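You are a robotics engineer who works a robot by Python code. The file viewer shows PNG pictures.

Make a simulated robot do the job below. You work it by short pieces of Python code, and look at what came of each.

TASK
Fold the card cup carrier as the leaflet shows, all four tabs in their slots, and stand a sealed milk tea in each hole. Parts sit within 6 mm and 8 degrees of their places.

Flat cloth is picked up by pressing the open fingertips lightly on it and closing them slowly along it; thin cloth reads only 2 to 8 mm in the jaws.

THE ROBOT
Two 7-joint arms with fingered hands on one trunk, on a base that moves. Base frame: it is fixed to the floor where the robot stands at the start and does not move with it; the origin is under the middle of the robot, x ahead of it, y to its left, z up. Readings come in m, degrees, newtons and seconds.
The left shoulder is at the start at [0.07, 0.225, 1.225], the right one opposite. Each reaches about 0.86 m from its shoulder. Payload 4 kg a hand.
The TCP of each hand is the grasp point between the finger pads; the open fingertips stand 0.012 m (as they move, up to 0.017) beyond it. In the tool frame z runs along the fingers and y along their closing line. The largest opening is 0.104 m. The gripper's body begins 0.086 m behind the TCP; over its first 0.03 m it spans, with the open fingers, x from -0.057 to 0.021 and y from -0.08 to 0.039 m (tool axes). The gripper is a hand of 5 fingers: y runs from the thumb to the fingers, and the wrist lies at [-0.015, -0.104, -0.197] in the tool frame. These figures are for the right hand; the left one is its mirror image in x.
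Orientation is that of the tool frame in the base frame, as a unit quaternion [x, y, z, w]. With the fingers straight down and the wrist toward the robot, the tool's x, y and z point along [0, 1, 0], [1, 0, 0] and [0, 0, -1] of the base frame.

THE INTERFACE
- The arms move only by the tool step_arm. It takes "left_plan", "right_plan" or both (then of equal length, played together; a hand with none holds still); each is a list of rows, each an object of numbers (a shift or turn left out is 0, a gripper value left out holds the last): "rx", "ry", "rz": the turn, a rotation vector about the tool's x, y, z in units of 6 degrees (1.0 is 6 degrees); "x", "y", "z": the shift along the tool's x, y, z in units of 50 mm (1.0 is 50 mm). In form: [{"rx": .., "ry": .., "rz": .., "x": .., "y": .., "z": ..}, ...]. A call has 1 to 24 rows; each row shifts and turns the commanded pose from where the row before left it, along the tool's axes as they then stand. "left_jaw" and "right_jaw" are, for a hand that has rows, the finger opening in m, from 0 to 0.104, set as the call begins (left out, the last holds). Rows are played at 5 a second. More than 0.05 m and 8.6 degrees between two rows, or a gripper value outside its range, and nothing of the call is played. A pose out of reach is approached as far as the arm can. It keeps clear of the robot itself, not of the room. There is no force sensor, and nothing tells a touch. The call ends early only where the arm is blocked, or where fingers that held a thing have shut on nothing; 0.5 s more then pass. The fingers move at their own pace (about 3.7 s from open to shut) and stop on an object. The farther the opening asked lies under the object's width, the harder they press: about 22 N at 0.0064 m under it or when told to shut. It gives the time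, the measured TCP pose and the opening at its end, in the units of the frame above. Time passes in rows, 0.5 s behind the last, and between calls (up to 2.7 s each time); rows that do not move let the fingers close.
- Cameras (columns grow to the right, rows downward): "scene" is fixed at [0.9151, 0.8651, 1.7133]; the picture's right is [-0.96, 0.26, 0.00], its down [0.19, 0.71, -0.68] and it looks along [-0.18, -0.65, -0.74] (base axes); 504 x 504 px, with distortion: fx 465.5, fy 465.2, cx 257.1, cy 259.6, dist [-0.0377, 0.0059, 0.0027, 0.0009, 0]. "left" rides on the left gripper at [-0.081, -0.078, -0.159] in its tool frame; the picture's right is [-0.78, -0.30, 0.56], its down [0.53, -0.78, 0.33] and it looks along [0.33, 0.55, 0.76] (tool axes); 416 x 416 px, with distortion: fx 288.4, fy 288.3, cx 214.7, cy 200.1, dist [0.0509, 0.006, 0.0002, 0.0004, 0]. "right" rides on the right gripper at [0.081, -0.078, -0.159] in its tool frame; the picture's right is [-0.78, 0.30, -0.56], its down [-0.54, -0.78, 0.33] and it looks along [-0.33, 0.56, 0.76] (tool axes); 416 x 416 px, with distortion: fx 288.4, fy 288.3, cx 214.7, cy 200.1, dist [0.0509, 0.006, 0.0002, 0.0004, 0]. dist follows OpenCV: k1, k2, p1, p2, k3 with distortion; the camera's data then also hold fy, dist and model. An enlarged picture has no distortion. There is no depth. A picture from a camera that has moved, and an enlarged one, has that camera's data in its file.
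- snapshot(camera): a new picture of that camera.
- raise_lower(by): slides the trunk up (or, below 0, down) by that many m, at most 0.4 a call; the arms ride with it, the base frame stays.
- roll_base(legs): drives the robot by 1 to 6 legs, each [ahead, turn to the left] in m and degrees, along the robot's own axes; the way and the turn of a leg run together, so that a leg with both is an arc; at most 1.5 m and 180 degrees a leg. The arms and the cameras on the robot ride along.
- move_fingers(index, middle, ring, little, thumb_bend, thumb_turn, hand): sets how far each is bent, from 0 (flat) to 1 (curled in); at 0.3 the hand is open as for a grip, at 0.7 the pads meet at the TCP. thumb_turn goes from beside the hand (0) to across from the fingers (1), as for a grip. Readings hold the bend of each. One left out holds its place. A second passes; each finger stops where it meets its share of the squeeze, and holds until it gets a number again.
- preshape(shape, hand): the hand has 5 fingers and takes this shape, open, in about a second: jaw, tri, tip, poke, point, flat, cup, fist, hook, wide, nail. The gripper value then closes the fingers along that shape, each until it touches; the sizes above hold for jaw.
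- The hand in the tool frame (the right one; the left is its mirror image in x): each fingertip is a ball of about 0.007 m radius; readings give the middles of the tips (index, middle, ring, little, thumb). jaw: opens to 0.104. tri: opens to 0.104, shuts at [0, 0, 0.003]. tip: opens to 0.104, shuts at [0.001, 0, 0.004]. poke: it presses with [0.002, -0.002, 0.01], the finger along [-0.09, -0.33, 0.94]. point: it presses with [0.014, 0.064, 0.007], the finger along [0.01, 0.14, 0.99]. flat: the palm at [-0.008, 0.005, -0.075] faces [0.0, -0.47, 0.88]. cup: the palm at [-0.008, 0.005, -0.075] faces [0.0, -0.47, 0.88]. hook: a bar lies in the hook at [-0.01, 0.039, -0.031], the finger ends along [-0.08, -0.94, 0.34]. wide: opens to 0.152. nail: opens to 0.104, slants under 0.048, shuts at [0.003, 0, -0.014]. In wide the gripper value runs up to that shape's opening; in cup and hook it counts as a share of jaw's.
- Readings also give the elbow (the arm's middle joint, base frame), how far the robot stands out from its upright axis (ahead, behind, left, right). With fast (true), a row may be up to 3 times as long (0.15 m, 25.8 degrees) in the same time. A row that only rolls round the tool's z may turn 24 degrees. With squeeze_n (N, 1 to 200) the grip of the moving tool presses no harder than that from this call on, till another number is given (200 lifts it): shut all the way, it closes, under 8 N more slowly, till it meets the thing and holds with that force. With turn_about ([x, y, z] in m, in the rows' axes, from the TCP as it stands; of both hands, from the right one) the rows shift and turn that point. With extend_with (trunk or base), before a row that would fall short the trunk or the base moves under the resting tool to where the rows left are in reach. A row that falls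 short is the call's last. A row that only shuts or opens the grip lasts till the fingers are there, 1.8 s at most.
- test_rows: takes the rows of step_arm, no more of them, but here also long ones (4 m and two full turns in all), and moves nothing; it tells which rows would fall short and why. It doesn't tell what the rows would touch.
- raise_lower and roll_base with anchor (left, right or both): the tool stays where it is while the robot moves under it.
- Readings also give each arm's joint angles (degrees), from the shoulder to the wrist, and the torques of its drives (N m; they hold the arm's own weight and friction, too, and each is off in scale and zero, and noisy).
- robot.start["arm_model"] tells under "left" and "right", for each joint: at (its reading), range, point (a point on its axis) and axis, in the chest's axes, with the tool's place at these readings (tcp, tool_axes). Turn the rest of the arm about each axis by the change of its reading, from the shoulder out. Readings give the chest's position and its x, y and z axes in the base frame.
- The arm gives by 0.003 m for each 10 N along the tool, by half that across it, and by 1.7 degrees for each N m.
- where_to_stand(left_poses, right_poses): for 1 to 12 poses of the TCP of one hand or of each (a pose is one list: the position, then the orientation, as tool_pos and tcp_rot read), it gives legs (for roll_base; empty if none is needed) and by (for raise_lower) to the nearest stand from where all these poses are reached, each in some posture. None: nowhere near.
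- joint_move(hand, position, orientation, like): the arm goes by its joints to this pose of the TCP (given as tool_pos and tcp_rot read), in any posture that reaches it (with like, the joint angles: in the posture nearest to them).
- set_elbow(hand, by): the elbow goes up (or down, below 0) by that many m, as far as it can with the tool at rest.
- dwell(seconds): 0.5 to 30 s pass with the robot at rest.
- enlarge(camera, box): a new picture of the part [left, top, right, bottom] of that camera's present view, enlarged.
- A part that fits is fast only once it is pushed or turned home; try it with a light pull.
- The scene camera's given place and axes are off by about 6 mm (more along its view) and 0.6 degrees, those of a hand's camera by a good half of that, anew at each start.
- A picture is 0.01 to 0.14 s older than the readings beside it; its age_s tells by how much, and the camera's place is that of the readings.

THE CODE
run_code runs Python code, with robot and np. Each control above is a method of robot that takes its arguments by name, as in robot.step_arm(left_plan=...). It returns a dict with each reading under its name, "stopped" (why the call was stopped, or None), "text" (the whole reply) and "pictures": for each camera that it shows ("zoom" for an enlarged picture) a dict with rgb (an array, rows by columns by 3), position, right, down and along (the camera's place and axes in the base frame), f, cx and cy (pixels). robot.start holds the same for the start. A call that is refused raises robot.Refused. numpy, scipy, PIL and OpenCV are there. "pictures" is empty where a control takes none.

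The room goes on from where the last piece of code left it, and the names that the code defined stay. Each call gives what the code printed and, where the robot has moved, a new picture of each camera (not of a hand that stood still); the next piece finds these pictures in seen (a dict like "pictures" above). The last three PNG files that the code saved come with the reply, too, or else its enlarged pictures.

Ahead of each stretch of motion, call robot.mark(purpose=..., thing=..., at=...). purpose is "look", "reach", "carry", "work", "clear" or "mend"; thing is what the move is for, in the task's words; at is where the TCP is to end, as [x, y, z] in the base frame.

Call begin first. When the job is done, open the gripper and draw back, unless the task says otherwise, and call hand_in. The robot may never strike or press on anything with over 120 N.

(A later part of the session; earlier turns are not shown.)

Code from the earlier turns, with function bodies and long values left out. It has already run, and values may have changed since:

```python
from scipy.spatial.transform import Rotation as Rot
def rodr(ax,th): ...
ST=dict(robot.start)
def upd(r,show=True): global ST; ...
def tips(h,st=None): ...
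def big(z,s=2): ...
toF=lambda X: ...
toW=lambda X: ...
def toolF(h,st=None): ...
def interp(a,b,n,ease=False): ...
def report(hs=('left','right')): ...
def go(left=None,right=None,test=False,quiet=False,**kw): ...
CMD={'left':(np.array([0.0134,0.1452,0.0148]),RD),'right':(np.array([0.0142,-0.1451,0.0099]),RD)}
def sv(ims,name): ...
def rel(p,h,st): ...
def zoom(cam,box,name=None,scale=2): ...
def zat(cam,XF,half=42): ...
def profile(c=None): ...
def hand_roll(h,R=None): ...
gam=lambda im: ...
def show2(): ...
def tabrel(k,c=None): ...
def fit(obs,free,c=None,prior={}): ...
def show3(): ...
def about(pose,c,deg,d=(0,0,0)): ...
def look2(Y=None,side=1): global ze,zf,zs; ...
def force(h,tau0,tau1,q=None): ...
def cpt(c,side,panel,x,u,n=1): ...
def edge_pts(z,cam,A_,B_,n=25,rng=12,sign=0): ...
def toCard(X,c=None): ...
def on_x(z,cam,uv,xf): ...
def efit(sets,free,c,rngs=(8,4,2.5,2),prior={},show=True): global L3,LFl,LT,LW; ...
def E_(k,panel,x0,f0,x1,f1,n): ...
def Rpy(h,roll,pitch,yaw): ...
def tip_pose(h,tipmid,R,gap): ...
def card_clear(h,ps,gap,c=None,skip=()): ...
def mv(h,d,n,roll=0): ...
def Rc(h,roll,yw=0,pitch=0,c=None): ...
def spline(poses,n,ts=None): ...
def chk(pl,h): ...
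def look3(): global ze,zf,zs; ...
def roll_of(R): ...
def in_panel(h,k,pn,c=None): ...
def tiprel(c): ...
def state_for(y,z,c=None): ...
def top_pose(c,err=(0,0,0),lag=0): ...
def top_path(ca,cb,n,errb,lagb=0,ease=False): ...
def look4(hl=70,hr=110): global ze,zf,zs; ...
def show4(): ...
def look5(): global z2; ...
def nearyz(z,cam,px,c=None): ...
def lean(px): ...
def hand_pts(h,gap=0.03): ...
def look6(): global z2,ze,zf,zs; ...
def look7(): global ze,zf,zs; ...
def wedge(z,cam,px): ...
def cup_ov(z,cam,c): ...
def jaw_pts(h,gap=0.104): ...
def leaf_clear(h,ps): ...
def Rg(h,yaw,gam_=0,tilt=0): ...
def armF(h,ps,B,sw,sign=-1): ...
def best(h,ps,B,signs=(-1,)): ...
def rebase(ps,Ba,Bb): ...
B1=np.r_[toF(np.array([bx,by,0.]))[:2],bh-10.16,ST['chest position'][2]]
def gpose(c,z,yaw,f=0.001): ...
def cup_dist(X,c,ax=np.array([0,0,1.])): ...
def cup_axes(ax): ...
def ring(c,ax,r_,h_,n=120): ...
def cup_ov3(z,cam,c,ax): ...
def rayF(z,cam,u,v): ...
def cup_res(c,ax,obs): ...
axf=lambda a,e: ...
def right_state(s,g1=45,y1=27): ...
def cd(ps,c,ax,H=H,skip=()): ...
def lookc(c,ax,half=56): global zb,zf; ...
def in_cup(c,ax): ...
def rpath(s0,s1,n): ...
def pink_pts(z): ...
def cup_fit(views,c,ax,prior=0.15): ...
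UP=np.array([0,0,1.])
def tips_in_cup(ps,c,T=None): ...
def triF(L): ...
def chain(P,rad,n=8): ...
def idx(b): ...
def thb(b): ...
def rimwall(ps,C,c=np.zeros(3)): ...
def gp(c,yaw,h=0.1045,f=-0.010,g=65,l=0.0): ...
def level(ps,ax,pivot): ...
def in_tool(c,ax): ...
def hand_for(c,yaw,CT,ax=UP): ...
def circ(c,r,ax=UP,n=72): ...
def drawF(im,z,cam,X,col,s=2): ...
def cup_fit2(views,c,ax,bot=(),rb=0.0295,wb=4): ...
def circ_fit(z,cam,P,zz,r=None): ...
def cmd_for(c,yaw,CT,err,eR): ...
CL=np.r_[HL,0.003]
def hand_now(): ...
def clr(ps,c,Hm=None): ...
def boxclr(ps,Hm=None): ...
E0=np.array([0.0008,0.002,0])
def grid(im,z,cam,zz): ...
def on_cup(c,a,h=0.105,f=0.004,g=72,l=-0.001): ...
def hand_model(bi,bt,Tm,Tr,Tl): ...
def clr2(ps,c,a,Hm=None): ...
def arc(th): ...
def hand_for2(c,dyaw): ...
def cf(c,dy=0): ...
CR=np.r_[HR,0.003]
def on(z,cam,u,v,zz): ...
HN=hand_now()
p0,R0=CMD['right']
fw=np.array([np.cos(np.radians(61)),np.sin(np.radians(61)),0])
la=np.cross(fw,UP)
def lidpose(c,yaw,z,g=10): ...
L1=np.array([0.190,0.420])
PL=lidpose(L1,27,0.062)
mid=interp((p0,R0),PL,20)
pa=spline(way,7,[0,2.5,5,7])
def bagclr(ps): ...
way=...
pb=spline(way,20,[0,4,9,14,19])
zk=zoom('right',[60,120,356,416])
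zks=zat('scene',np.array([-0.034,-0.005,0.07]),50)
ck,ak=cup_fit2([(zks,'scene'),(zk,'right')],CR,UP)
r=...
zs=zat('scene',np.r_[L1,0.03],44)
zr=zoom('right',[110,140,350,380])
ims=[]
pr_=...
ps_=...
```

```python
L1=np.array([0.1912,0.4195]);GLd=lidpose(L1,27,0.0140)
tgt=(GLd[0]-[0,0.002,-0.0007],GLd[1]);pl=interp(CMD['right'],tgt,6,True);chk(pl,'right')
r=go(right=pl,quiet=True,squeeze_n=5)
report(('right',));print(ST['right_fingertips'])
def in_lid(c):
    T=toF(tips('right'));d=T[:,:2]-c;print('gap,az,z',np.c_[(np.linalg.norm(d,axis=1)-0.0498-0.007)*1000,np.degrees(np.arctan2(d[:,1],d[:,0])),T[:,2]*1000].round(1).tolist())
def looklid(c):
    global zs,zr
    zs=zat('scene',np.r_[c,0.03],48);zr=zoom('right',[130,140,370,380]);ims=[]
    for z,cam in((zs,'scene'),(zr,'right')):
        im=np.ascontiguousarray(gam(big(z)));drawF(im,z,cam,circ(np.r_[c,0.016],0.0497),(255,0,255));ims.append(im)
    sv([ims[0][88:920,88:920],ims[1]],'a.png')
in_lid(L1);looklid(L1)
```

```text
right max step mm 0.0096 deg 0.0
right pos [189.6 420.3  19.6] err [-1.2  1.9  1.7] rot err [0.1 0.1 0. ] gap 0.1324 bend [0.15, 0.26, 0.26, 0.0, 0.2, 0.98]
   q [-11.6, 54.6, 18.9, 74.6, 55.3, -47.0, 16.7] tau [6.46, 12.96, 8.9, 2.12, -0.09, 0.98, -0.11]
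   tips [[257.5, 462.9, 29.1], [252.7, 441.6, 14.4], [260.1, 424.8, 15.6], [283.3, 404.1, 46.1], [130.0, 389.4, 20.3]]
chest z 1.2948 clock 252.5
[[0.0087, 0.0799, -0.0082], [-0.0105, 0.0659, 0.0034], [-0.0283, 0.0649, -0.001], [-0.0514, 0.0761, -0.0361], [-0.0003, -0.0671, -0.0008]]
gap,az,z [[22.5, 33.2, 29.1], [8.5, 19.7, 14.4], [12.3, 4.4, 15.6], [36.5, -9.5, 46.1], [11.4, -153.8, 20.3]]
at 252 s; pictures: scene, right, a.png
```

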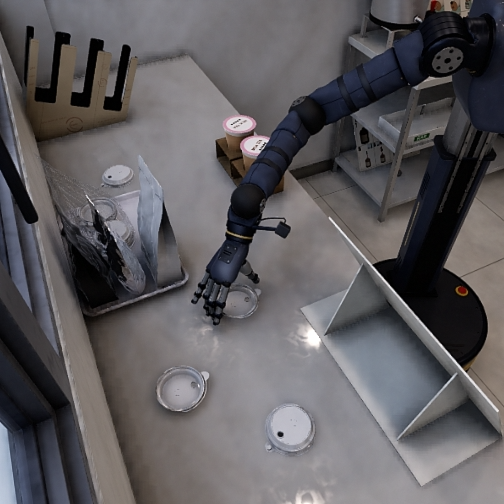

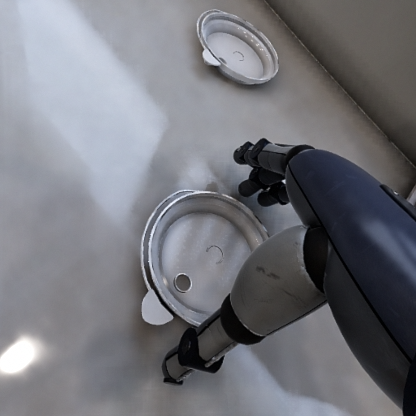

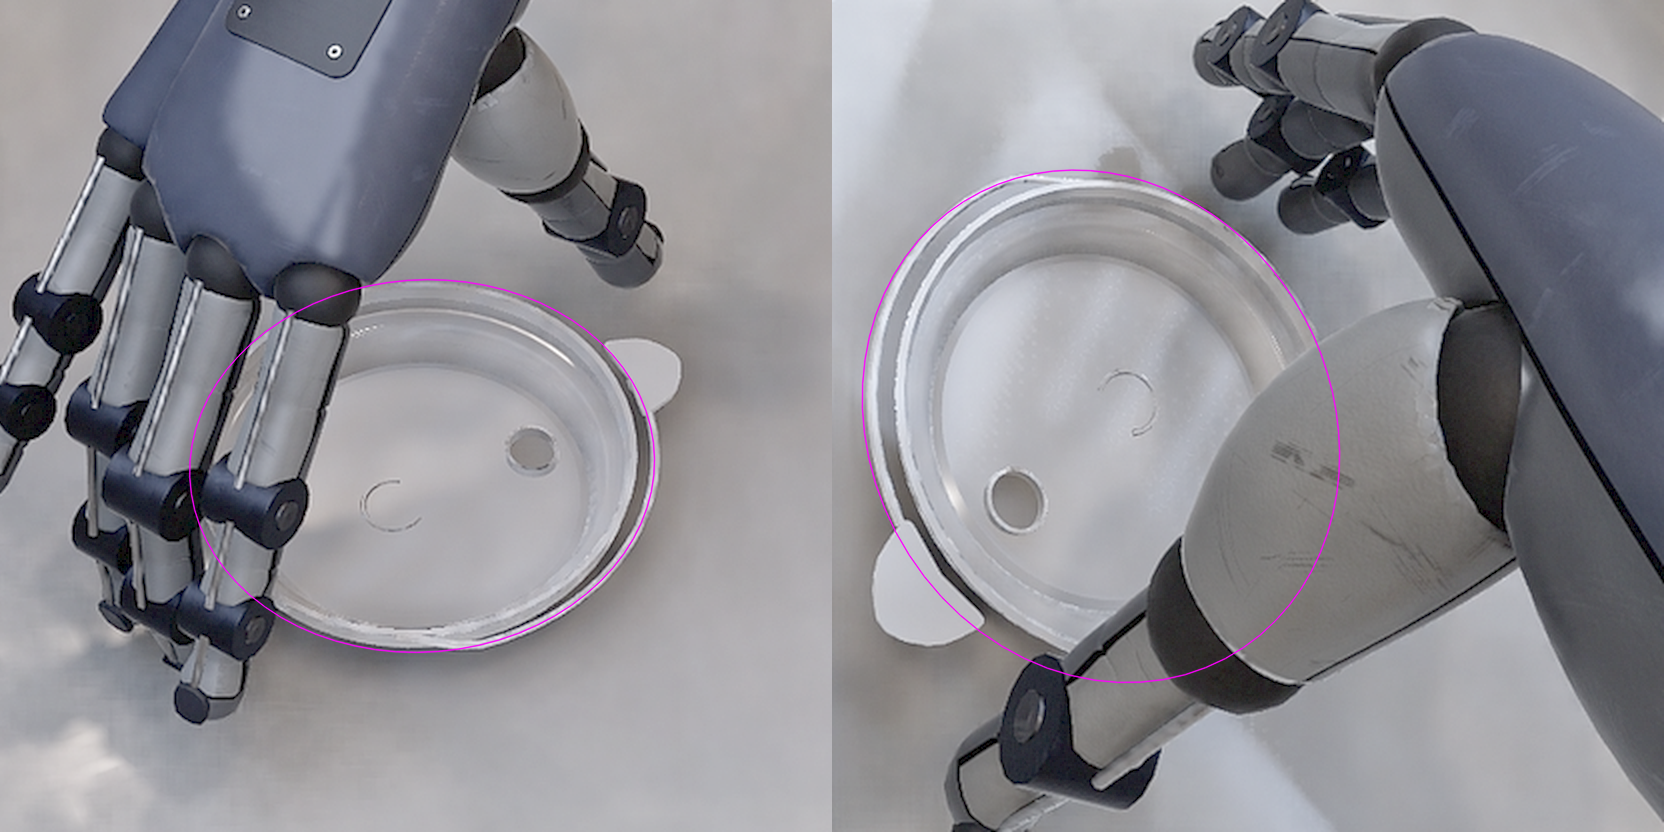

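```python
p0,R0=CMD['right'];r=go(right=[(p0+[0.0004,0,-0.0022],R0)],quiet=True)
r=upd(robot.move_fingers(index=.325,middle=.33,thumb_bend=.30,thumb_turn=1,hand='right'),False)
print(ST['right_bend'],ST['right_fingertips']);in_lid(L1)
r=upd(robot.move_fingers(thumb_bend=.355,hand='right'),False)
report(('right',));print(ST['right_fingertips']);in_lid(L1);looklid(L1)
```

```text
[0.19, 0.31, 0.26, 0.0, 0.34, 0.98] [[0.0074, 0.0736, -0.0051], [-0.0112, 0.0579, 0.0037], [-0.0283, 0.0649, -0.001], [-0.0514, 0.0761, -0.0361], [-0.0002, -0.0593, 0.0016]]
gap,az,z [[17.8, 33.2, 22.7], [2.3, 18.6, 10.8], [13.8, 5.1, 12.4], [37.7, -8.8, 42.9], [1.9, -154.7, 14.8]]
right pos [191.  421.3  16.5] err [-0.2  2.9  0.8] rot err [0.1 0.1 0. ] gap 0.1094 bend [0.25, 0.33, 0.26, 0.0, 0.34, 0.98]
   q [-10.9, 54.4, 18.3, 73.8, 55.4, -46.7, 16.2] tau [6.46, 13.47, 8.94, 2.57, 0.0, 0.94, -0.08]
   tips [[246.6, 457.3, 17.5], [245.3, 438.4, 9.9], [261.5, 425.8, 12.5], [284.6, 405.1, 43.0], [139.1, 393.6, 14.1]]
chest z 1.2948 clock 255.3
[[0.0069, 0.0659, 0.0002], [-0.0104, 0.0562, 0.0048], [-0.0283, 0.0649, -0.001], [-0.0514, 0.0761, -0.0361], [-0.0015, -0.0588, 0.0022]]
gap,az,z [[10.2, 34.3, 17.5], [0.5, 19.3, 9.9], [13.8, 5.1, 12.5], [37.7, -8.8, 43.0], [1.4, -153.6, 14.1]]
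at 255 s; pictures: scene, right, a.png
```

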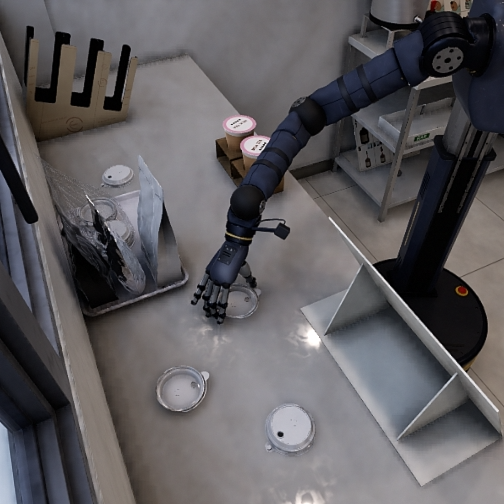

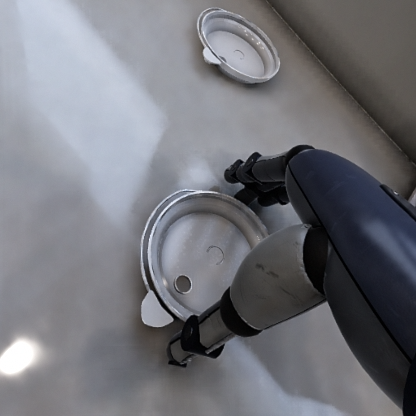

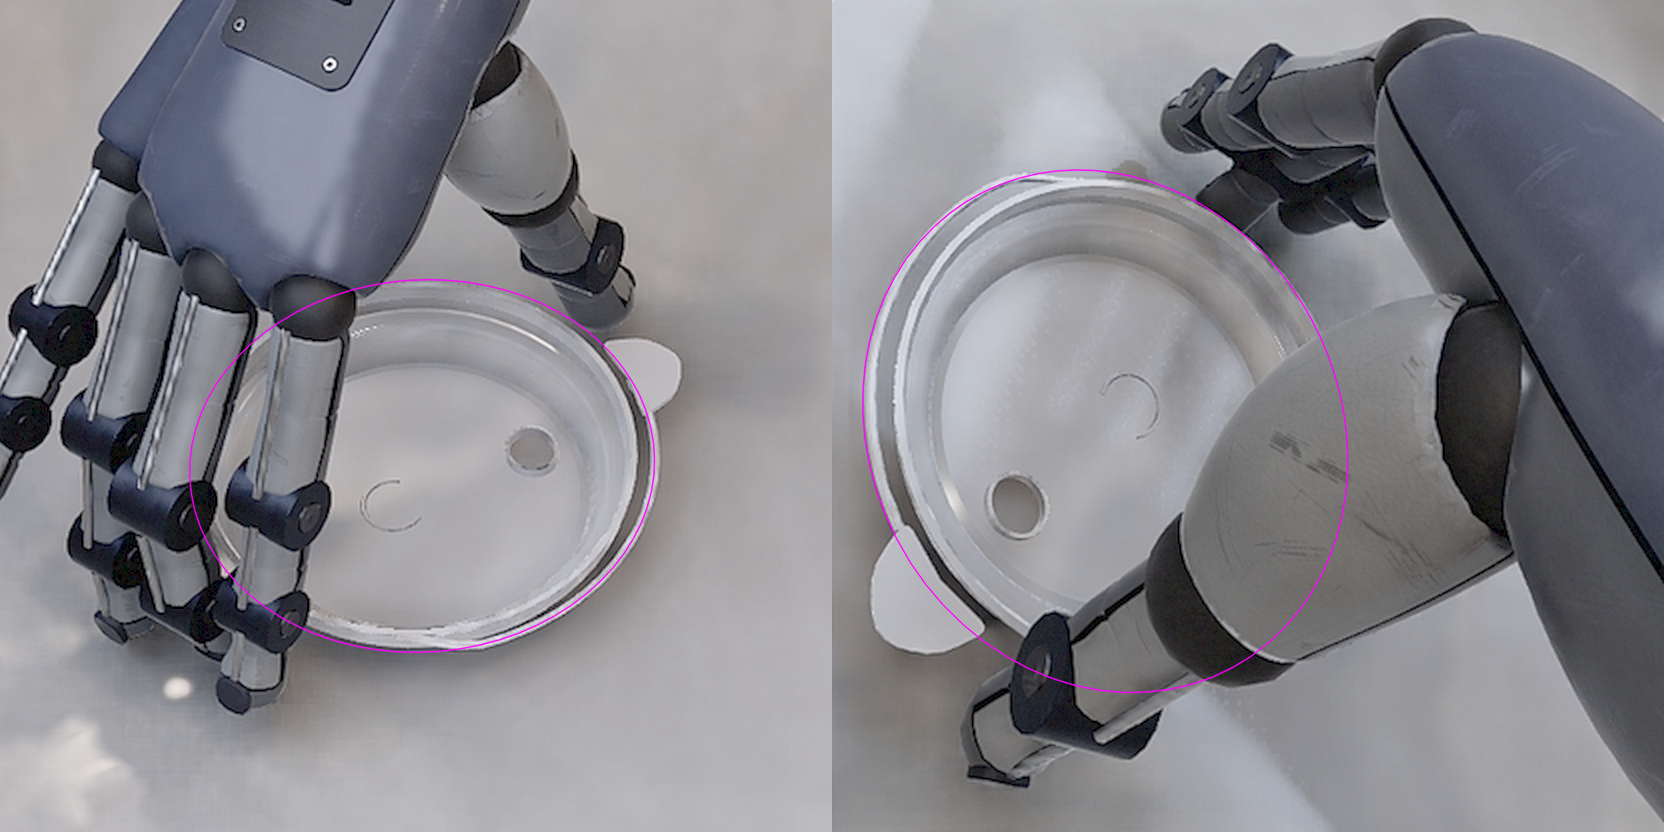

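```python
r=upd(robot.dwell(seconds=1.5),False)
report(('right',));print(ST['right_fingertips']);in_lid(L1);looklid(L1)
```

```text
right pos [191.  421.3  16.5] err [-0.2  2.9  0.8] rot err [0.1 0.1 0. ] gap 0.095 bend [0.32, 0.33, 0.26, 0.0, 0.35, 0.98]
   q [-10.9, 54.4, 18.3, 73.8, 55.4, -46.7, 16.2] tau [6.41, 13.4, 8.68, 2.51, 0.0, 0.86, -0.07]
   tips [[237.1, 452.0, 13.4], [245.3, 438.4, 9.9], [261.5, 425.8, 12.5], [284.6, 405.1, 43.0], [142.5, 396.6, 15.0]]
chest z 1.2948 clock 256.8
[[0.0058, 0.0551, 0.0041], [-0.0104, 0.0562, 0.0048], [-0.0283, 0.0649, -0.001], [-0.0514, 0.0761, -0.0361], [-0.0002, -0.0544, 0.0015]]
gap,az,z [[-0.5, 35.3, 13.4], [0.5, 19.3, 9.9], [13.8, 5.1, 12.5], [37.7, -8.8, 43.0], [-3.0, -154.8, 15.0]]
at 257 s; pictures: scene, right, a.png
```

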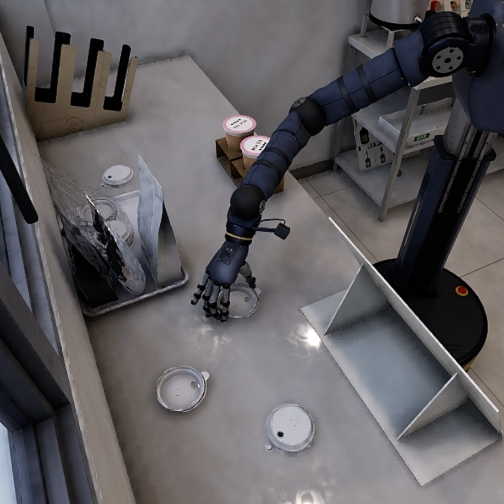

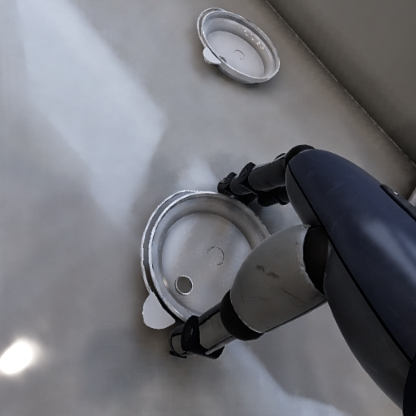

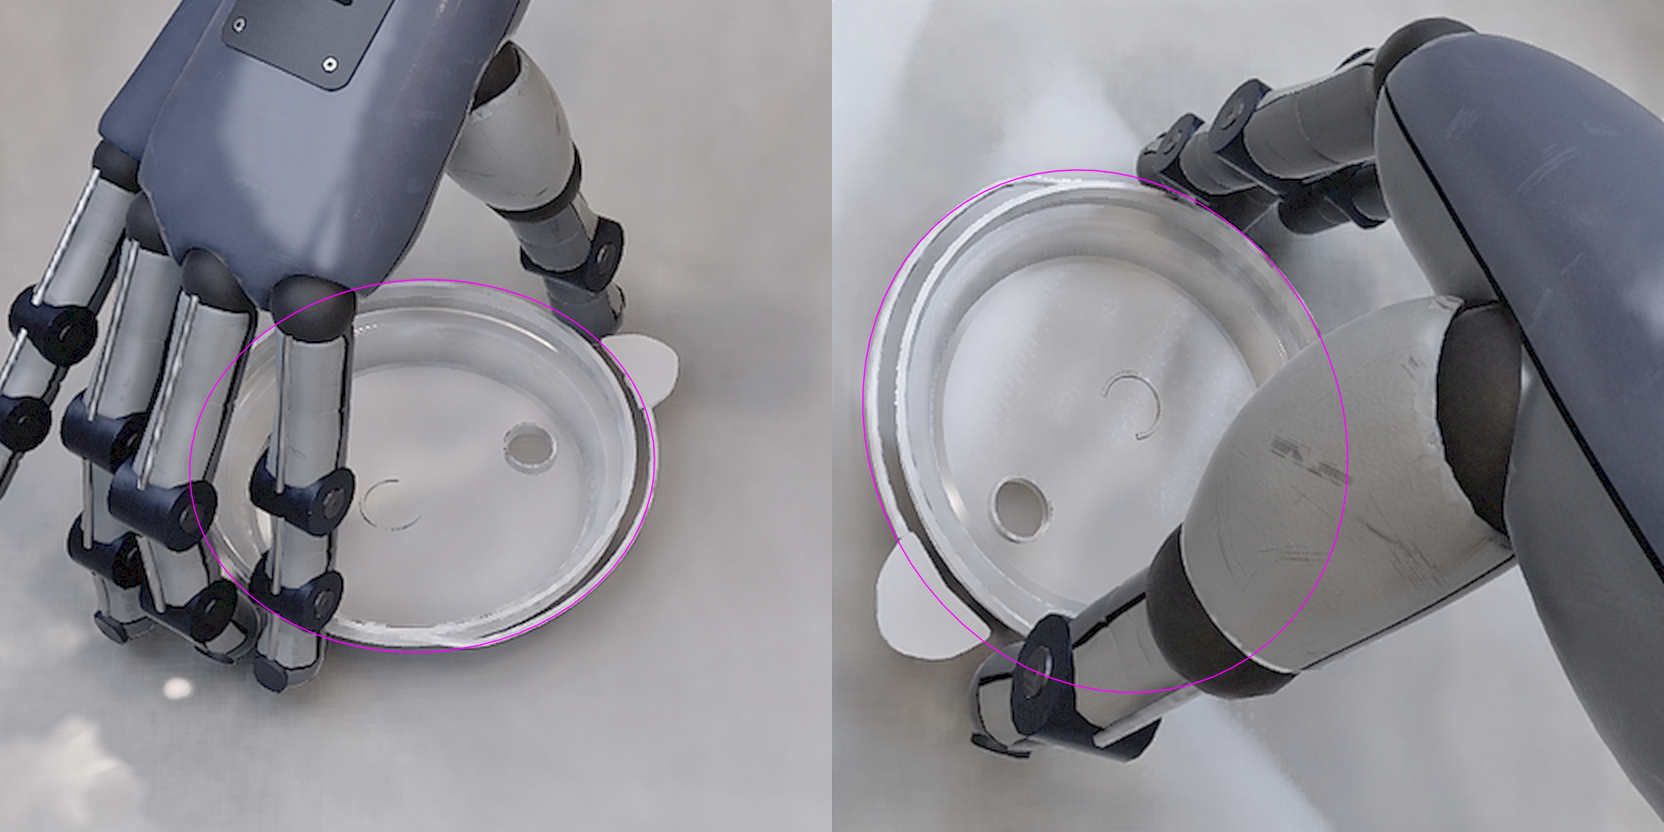

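```python
P0=toolF('right');C0=CMD['right'];e0=P0[0]-C0[0];DL=np.array([-0.0023,0.0777,0]);Lc=np.r_[L1,0.016]
def lp(s):
    Q=rodr(UP,np.radians(24*s));return (Lc+DL*s+Q@(P0[0]-Lc)-e0+[0,0,0.003*np.sin(np.pi*min(1,s))**0.5 if s<1 else 0.0004],Q@C0[1])
robot.mark(purpose='mend',thing='loose lid (back to its place)',at=toW(lp(1)[0]).tolist())
r=go(right=[lp(s) for s in(0.03,0.08,0.14)],quiet=True)
report(('right',));print(ST['right_fingertips']);c=L1+0.14*DL[:2];in_lid(c);looklid(c)
print([round(leaf_clear('right',lp(s)),3) for s in(0.3,0.6,1)])
```

```text
right pos [189.6 433.   16.7] err [-1.1  3.8 -1. ] rot err [0.1 0.2 0.1] gap 0.0951 bend [0.33, 0.33, 0.26, 0.0, 0.35, 0.98]
   q [-8.5, 54.9, 16.2, 72.3, 58.5, -46.7, 11.3] tau [7.12, 13.69, 9.25, 2.42, 0.1, 0.86, -0.12]
   tips [[233.2, 466.0, 13.9], [242.8, 453.4, 10.0], [259.8, 441.7, 12.5], [284.2, 422.5, 43.0], [140.5, 404.8, 15.0]]
chest z 1.2948 clock 257.9
[[0.0058, 0.0543, 0.0037], [-0.0104, 0.0562, 0.0048], [-0.0283, 0.0649, -0.001], [-0.0514, 0.0761, -0.0361], [0.0003, -0.0566, 0.0019]]
gap,az,z [[-1.5, 40.1, 13.9], [0.0, 23.9, 10.0], [13.0, 9.4, 12.5], [36.8, -4.8, 43.0], [-0.3, -153.1, 15.0]]
[np.float64(0.081), np.float64(0.076), np.float64(0.073)]
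at 258 s; pictures: scene, right, a.png
```

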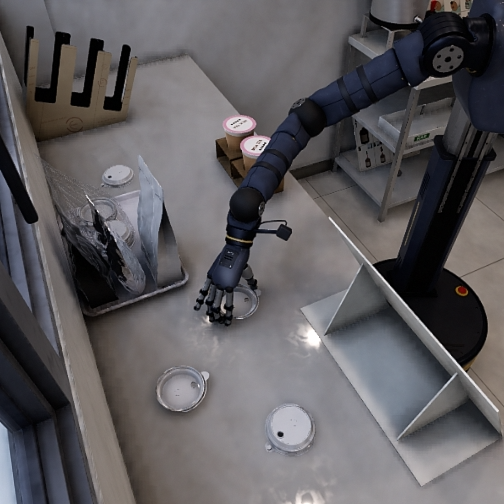

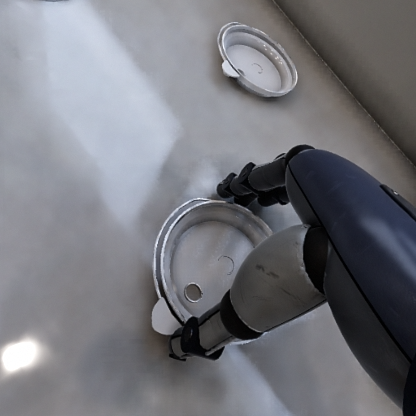

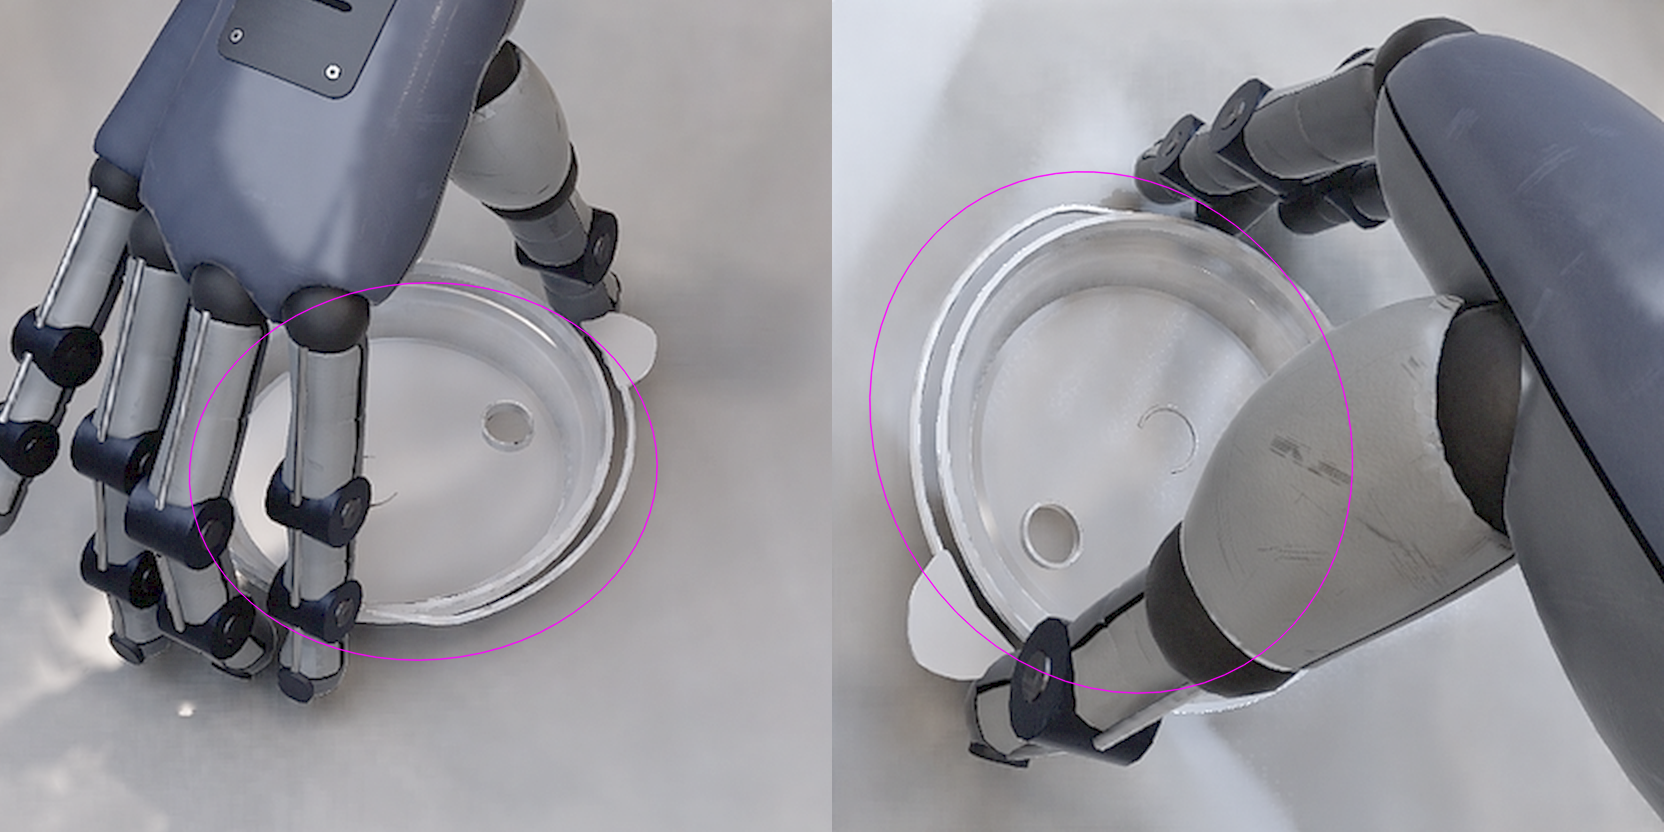

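```python
o=circ_fit(zr,'right',[(u-832,v) for u,v in[(910,440),(918,360),(950,285),(1000,232),(1070,204),(1150,210),(1230,233),(1290,278),(1330,328),(920,520),(1230,711)]],0.016);print(o)
o2=circ_fit(zs,'scene',[(u+88,v+88) for u,v in[(430,259),(500,274),(560,303),(635,440),(625,505),(590,560),(530,606),(440,625),(370,622)]],0.016);print(o2)
c=(o[0][:2]+o2[0][:2])/2000;in_lid(c)
r=upd(robot.move_fingers(index=.345,middle=.335,ring=.355,hand='right'),False)
r=upd(robot.dwell(seconds=0.8),False)
print(ST['right_bend'],ST['right_fingertips']);in_lid(c)
r=upd(robot.move_fingers(thumb_bend=.41,hand='right'),False)
report(('right',));print(ST['right_fingertips']);in_lid(c);looklid(c)
```

```text
(array([192.5, 422.4,  49. ]), np.float64(1.5))
(array([190.2, 423.3,  48.7]), np.float64(1.5))
gap,az,z [[3.3, 45.9, 13.9], [3.0, 30.7, 10.0], [14.2, 15.4, 12.5], [36.0, -0.2, 43.0], [-2.9, -160.5, 15.0]]
[0.33, 0.33, 0.33, 0.0, 0.32, 0.98] [[0.0061, 0.0542, 0.0042], [-0.0104, 0.0562, 0.0048], [-0.029, 0.0563, -0.0001], [-0.0514, 0.0761, -0.0361], [0.0002, -0.0565, 0.0031]]
gap,az,z [[3.2, 46.1, 13.6], [3.0, 30.5, 10.1], [6.1, 12.7, 11.6], [36.1, -0.3, 43.1], [-2.9, -160.4, 13.9]]
right pos [189.7 432.8  16.8] err [-1.1  3.6 -0.9] rot err [0.1 0.2 0.1] gap 0.1021 bend [0.32, 0.33, 0.35, 0.0, 0.27, 0.98]
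   q [-8.6, 54.9, 16.3, 72.3, 58.5, -46.7, 11.4] tau [7.04, 13.7, 8.81, 2.41, 0.04, 0.9, -0.06]
   tips [[236.4, 467.7, 15.0], [242.9, 453.2, 10.1], [250.0, 435.6, 11.3], [284.2, 422.3, 43.1], [138.9, 400.9, 15.6]]
chest z 1.2948 clock 261.3
[[0.006, 0.058, 0.0028], [-0.0104, 0.0562, 0.0048], [-0.0286, 0.0534, 0.0003], [-0.0514, 0.0761, -0.0361], [-0.0019, -0.0599, 0.001]]
gap,az,z [[6.8, 44.9, 15.0], [3.0, 30.5, 10.1], [3.2, 12.3, 11.3], [36.1, -0.3, 43.1], [0.0, -157.3, 15.6]]
at 261 s; pictures: scene, right, a.png
```

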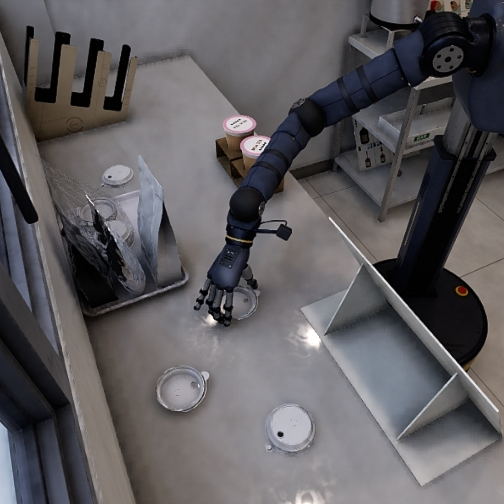

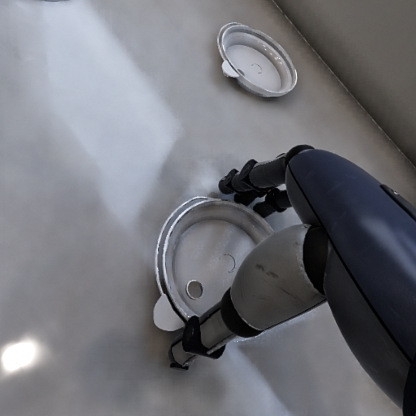

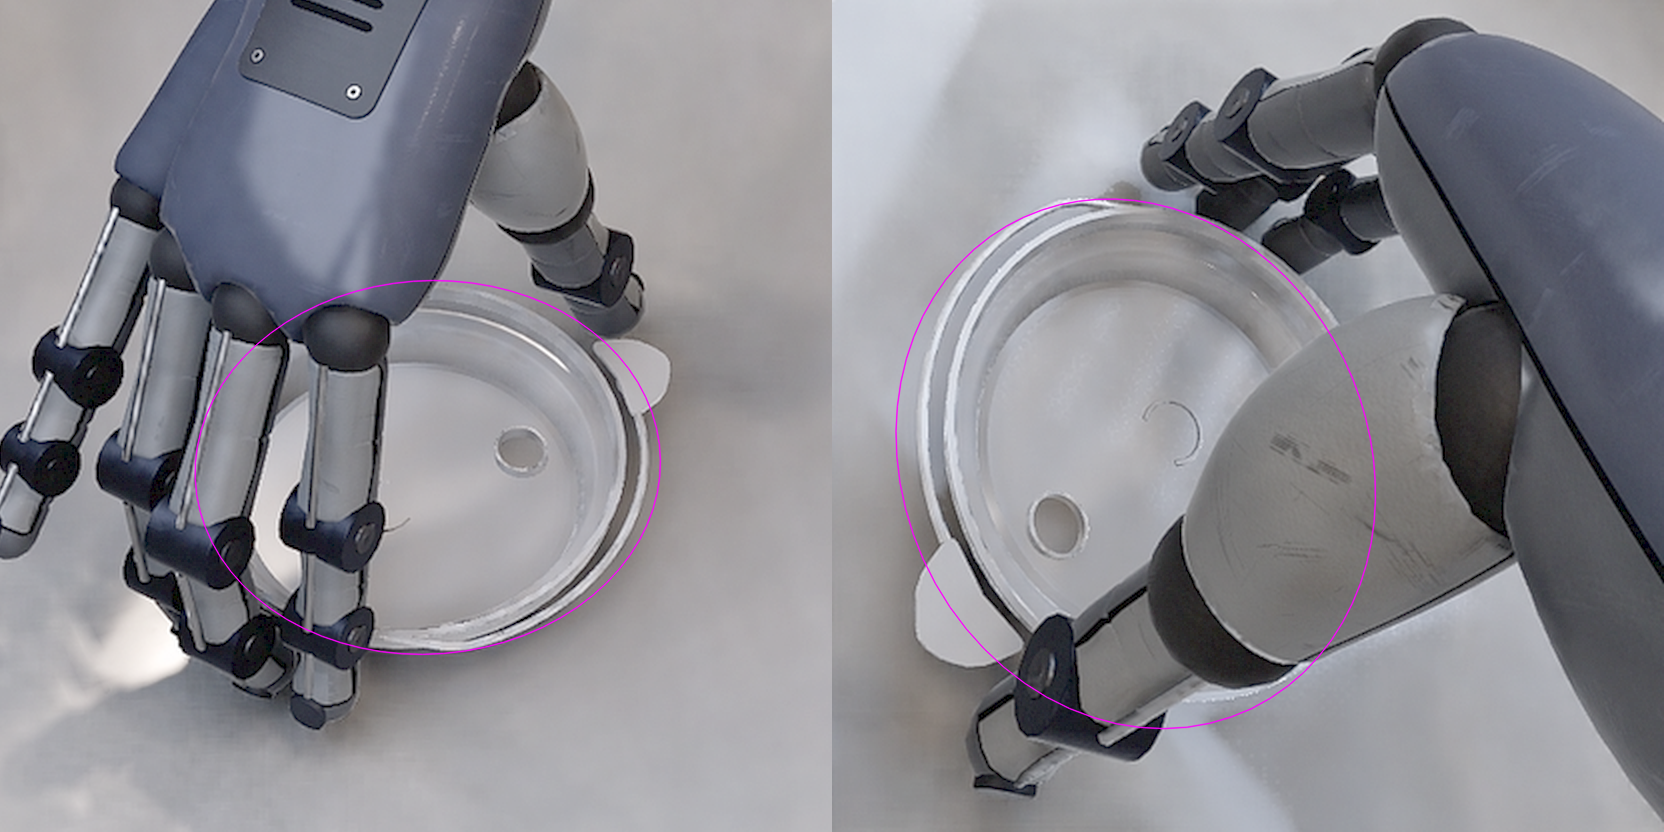

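```python
p0,R0=CMD['right']
r=go(right=[(p0+[0.001,-0.0015,0.0015],R0)],quiet=True,squeeze_n=11)
c=c+[0.003,0.0];report(('right',));print(ST['right_fingertips']);in_lid(c);looklid(c)
```

```text
right pos [191.6 430.1  20.6] err [-0.1  2.4  1.4] rot err [0.1 0.2 0.1] gap 0.0984 bend [0.33, 0.33, 0.35, 0.0, 0.37, 0.98]
   q [-8.9, 55.2, 16.7, 72.3, 58.9, -46.9, 11.0] tau [6.76, 14.07, 8.98, 2.46, 0.0, 0.88, -0.09]
   tips [[236.6, 464.2, 19.3], [244.8, 450.5, 13.9], [251.9, 432.9, 15.1], [287.8, 418.7, 46.9], [143.1, 399.9, 17.7]]
chest z 1.2948 clock 262.0
[[0.0063, 0.0561, 0.0023], [-0.0104, 0.0562, 0.0048], [-0.0286, 0.0534, 0.0003], [-0.053, 0.077, -0.0364], [-0.0019, -0.0571, 0.0027]]
gap,az,z [[2.4, 44.4, 19.3], [0.7, 28.7, 13.9], [1.6, 9.9, 15.1], [36.7, -2.6, 46.9], [-0.7, -155.9, 17.7]]
at 262 s; pictures: scene, right, a.png
```

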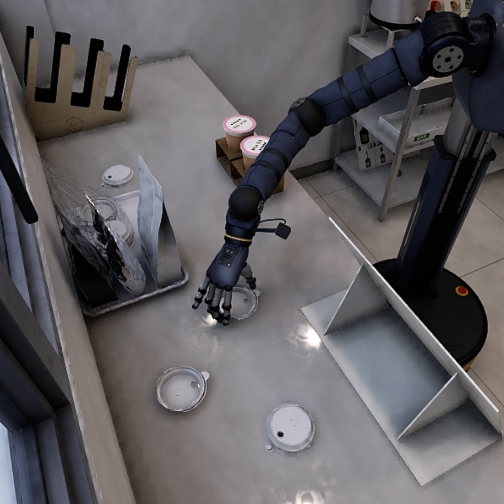

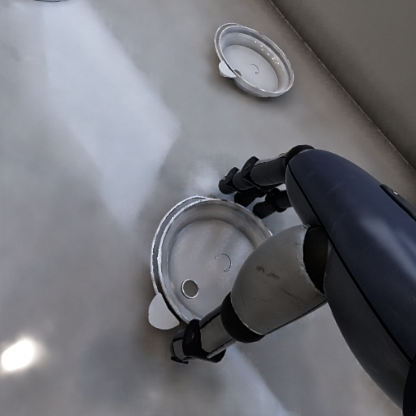

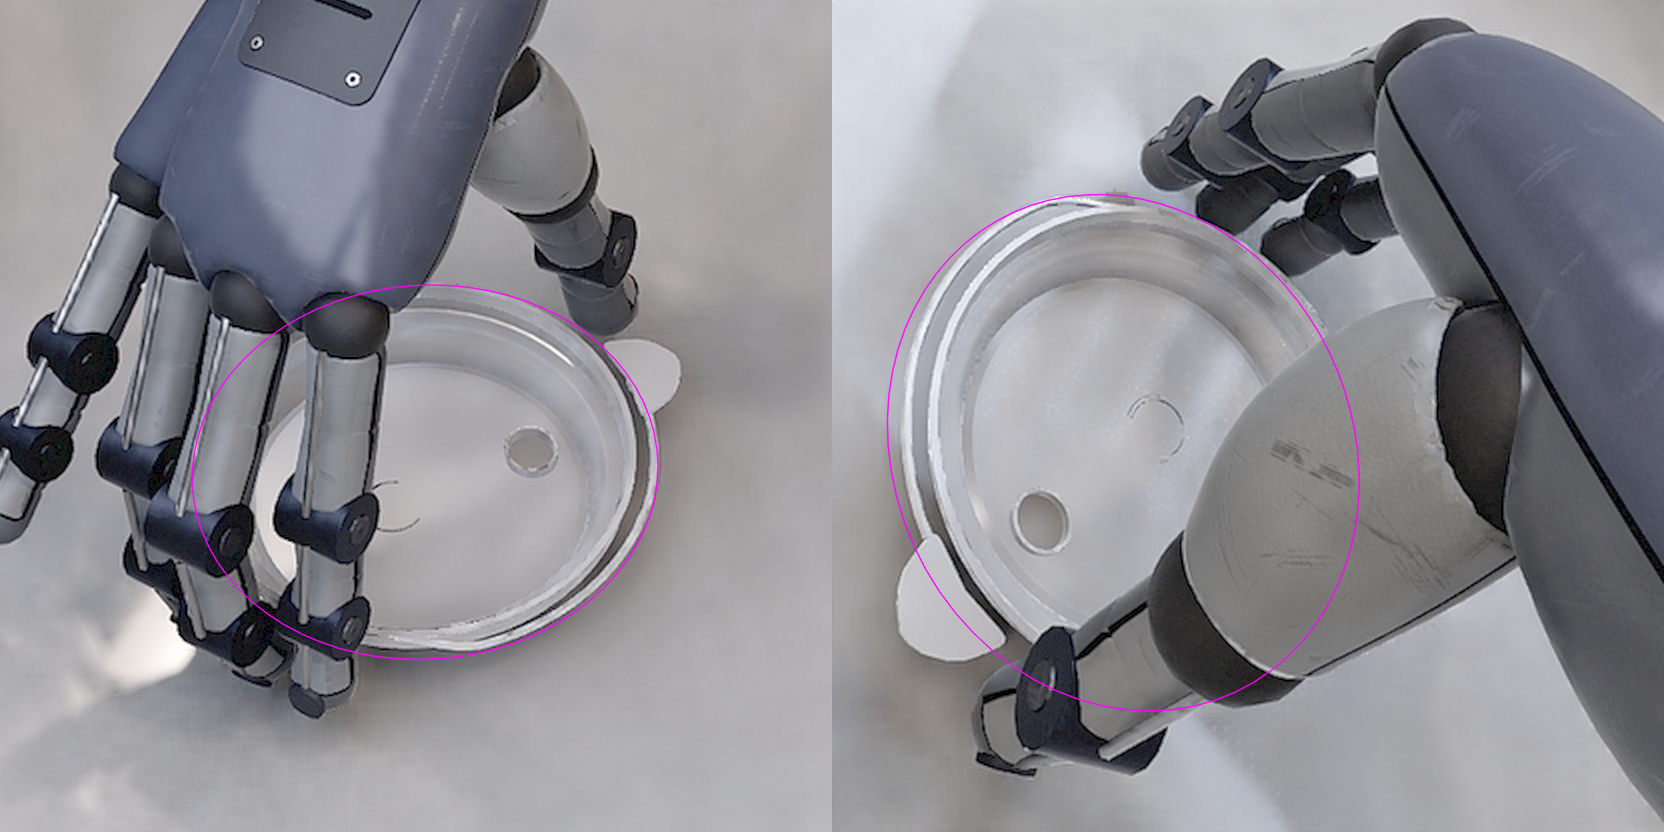

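```python
r=upd(robot.move_fingers(thumb_bend=.41,hand='right'),False)
report(('right',));print(ST['right_fingertips']);in_lid(c);looklid(c)
```

```text
right pos [191.6 430.2  20.6] err [-0.2  2.5  1.4] rot err [0.1 0.2 0.1] gap 0.0852 bend [0.32, 0.31, 0.34, 0.0, 0.49, 0.98]
   q [-8.9, 55.2, 16.7, 72.3, 58.9, -46.8, 11.1] tau [6.98, 13.32, 9.1, 2.66, 0.09, 0.91, -0.06]
   tips [[237.9, 463.5, 17.0], [247.0, 450.0, 15.0], [252.0, 433.7, 15.5], [287.7, 418.8, 46.9], [153.2, 408.9, 17.8]]
chest z 1.2948 clock 263.3
[[0.0045, 0.0568, 0.0043], [-0.0118, 0.0578, 0.0034], [-0.0281, 0.0539, 0.0], [-0.053, 0.077, -0.0364], [0.0006, -0.0438, 0.003]]
gap,az,z [[2.7, 43.0, 17.0], [2.4, 27.3, 15.0], [1.9, 10.6, 15.5], [36.6, -2.5, 46.9], [-13.4, -161.3, 17.8]]
at 263 s; pictures: scene, right, a.png
```

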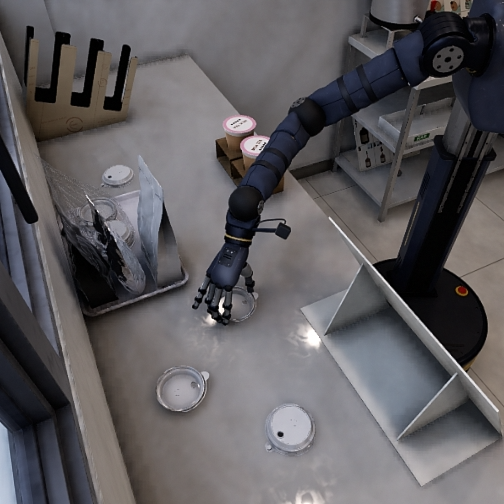

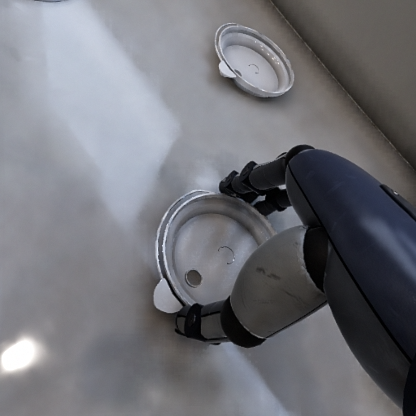

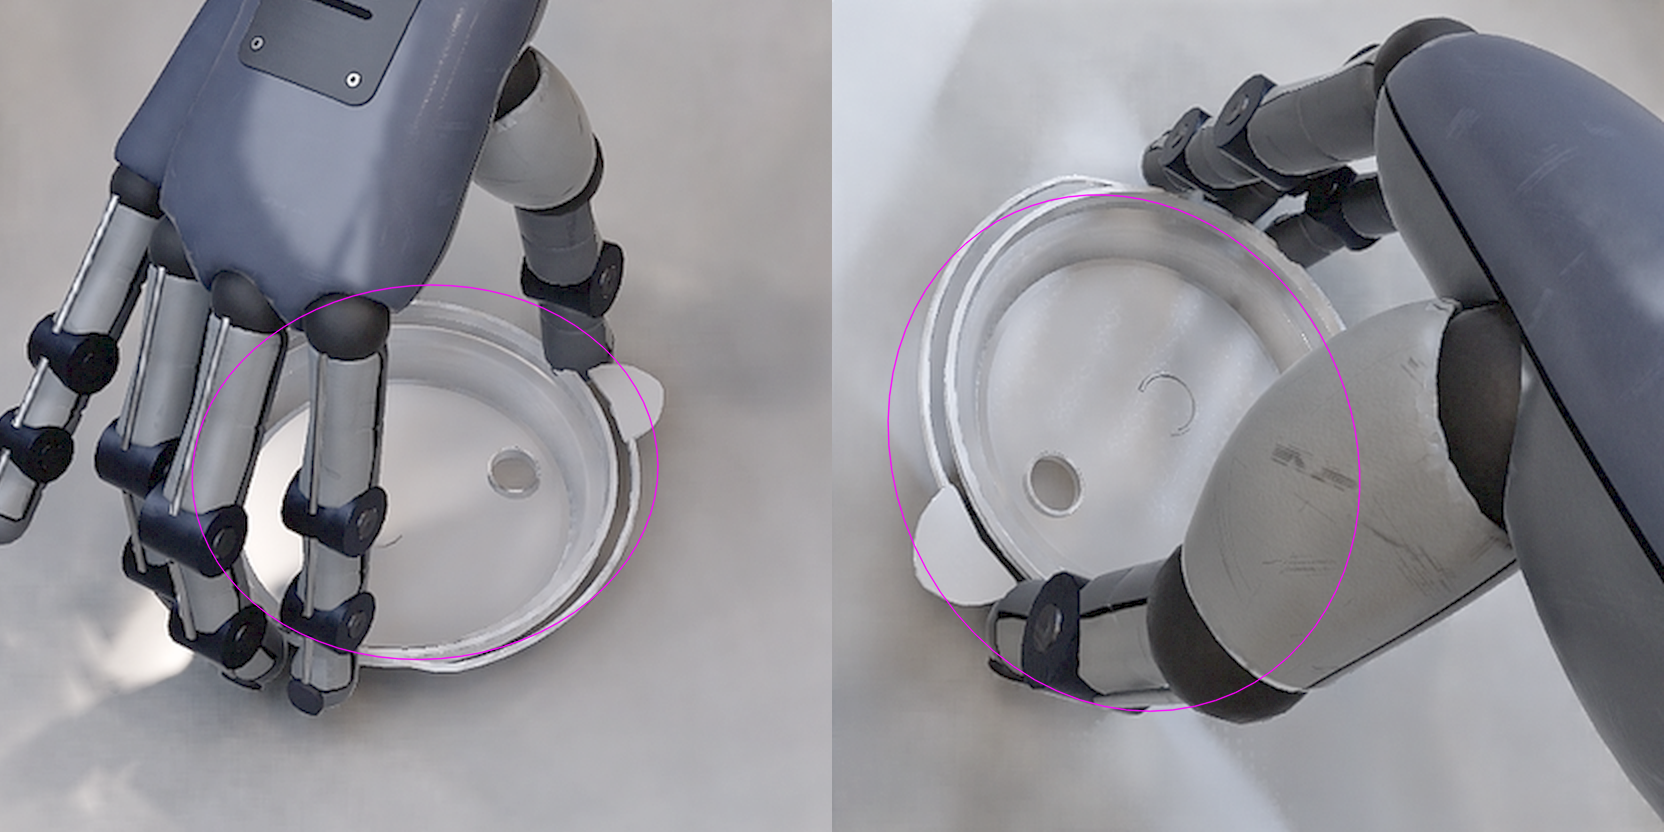

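```python
hn=on(zs,'scene',513+88,472+88,0.004);tn=on(zs,'scene',632+88,398+88,0.017);h0=np.array([0.1659,0.4859,0.004]);t0=np.array([0.1398,0.4737,0.017])
ang=lambda v:np.degrees(np.arctan2(v[1],v[0]))%360
dth=ang(t0-h0)-ang(tn-hn);print(hn,tn,ang(tn-hn),ang(t0-h0),dth)
dth=float(np.clip(dth,20,29));P0=toolF('right');C0=CMD['right'];e0=P0[0]-C0[0]
Qf=rodr(UP,np.radians(dth));pf=h0+Qf@(P0[0]-hn)
def lp(s): return (P0[0]+(pf-P0[0])*s-e0+[0,0,0.002*np.sin(np.pi*s)**0.5 if s<1 else 0.0008],rodr(UP,np.radians(dth*s))@C0[1])
print(pf,leaf_clear('right',lp(1)),best('right',lp(1),B1))
robot.mark(purpose='mend',thing='loose lid (back to its place)',at=toW(pf).tolist())
r=go(right=[lp(s) for s in(0.04,0.11,0.2)],quiet=True)
c=np.array([0.199,0.428])*0.8+0.2*np.array([0.188,0.498]);report(('right',));print(ST['right_fingertips']);looklid(c)
```

```text
[0.1745 0.4243 0.004 ] [0.1469 0.4262 0.017 ] 176.1560707440445 205.05293611090903 28.896865366864517
[0.178  0.4993 0.0206] 0.07116315275473278 [(56, 90, 136, 58)]
right pos [186.7 443.7  21.1] err [-2.4  2.1  0.4] rot err [-0.   0.   0.2] gap 0.0898 bend [0.3, 0.33, 0.36, 0.0, 0.42, 0.98]
   q [-5.9, 55.7, 14.3, 70.4, 63.7, -47.5, 3.1] tau [6.66, 13.17, 9.21, 2.46, 0.06, 0.97, -0.08]
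   tips [[229.5, 483.5, 18.9], [236.2, 469.0, 15.8], [244.9, 452.6, 15.3], [283.4, 442.2, 47.7], [149.3, 416.8, 17.3]]
chest z 1.2948 clock 264.4
[[0.0062, 0.0581, 0.0033], [-0.0097, 0.0549, 0.0036], [-0.0279, 0.0522, 0.0009], [-0.053, 0.077, -0.0364], [-0.0002, -0.046, 0.0038]]
at 264 s; pictures: scene, right, a.png
```

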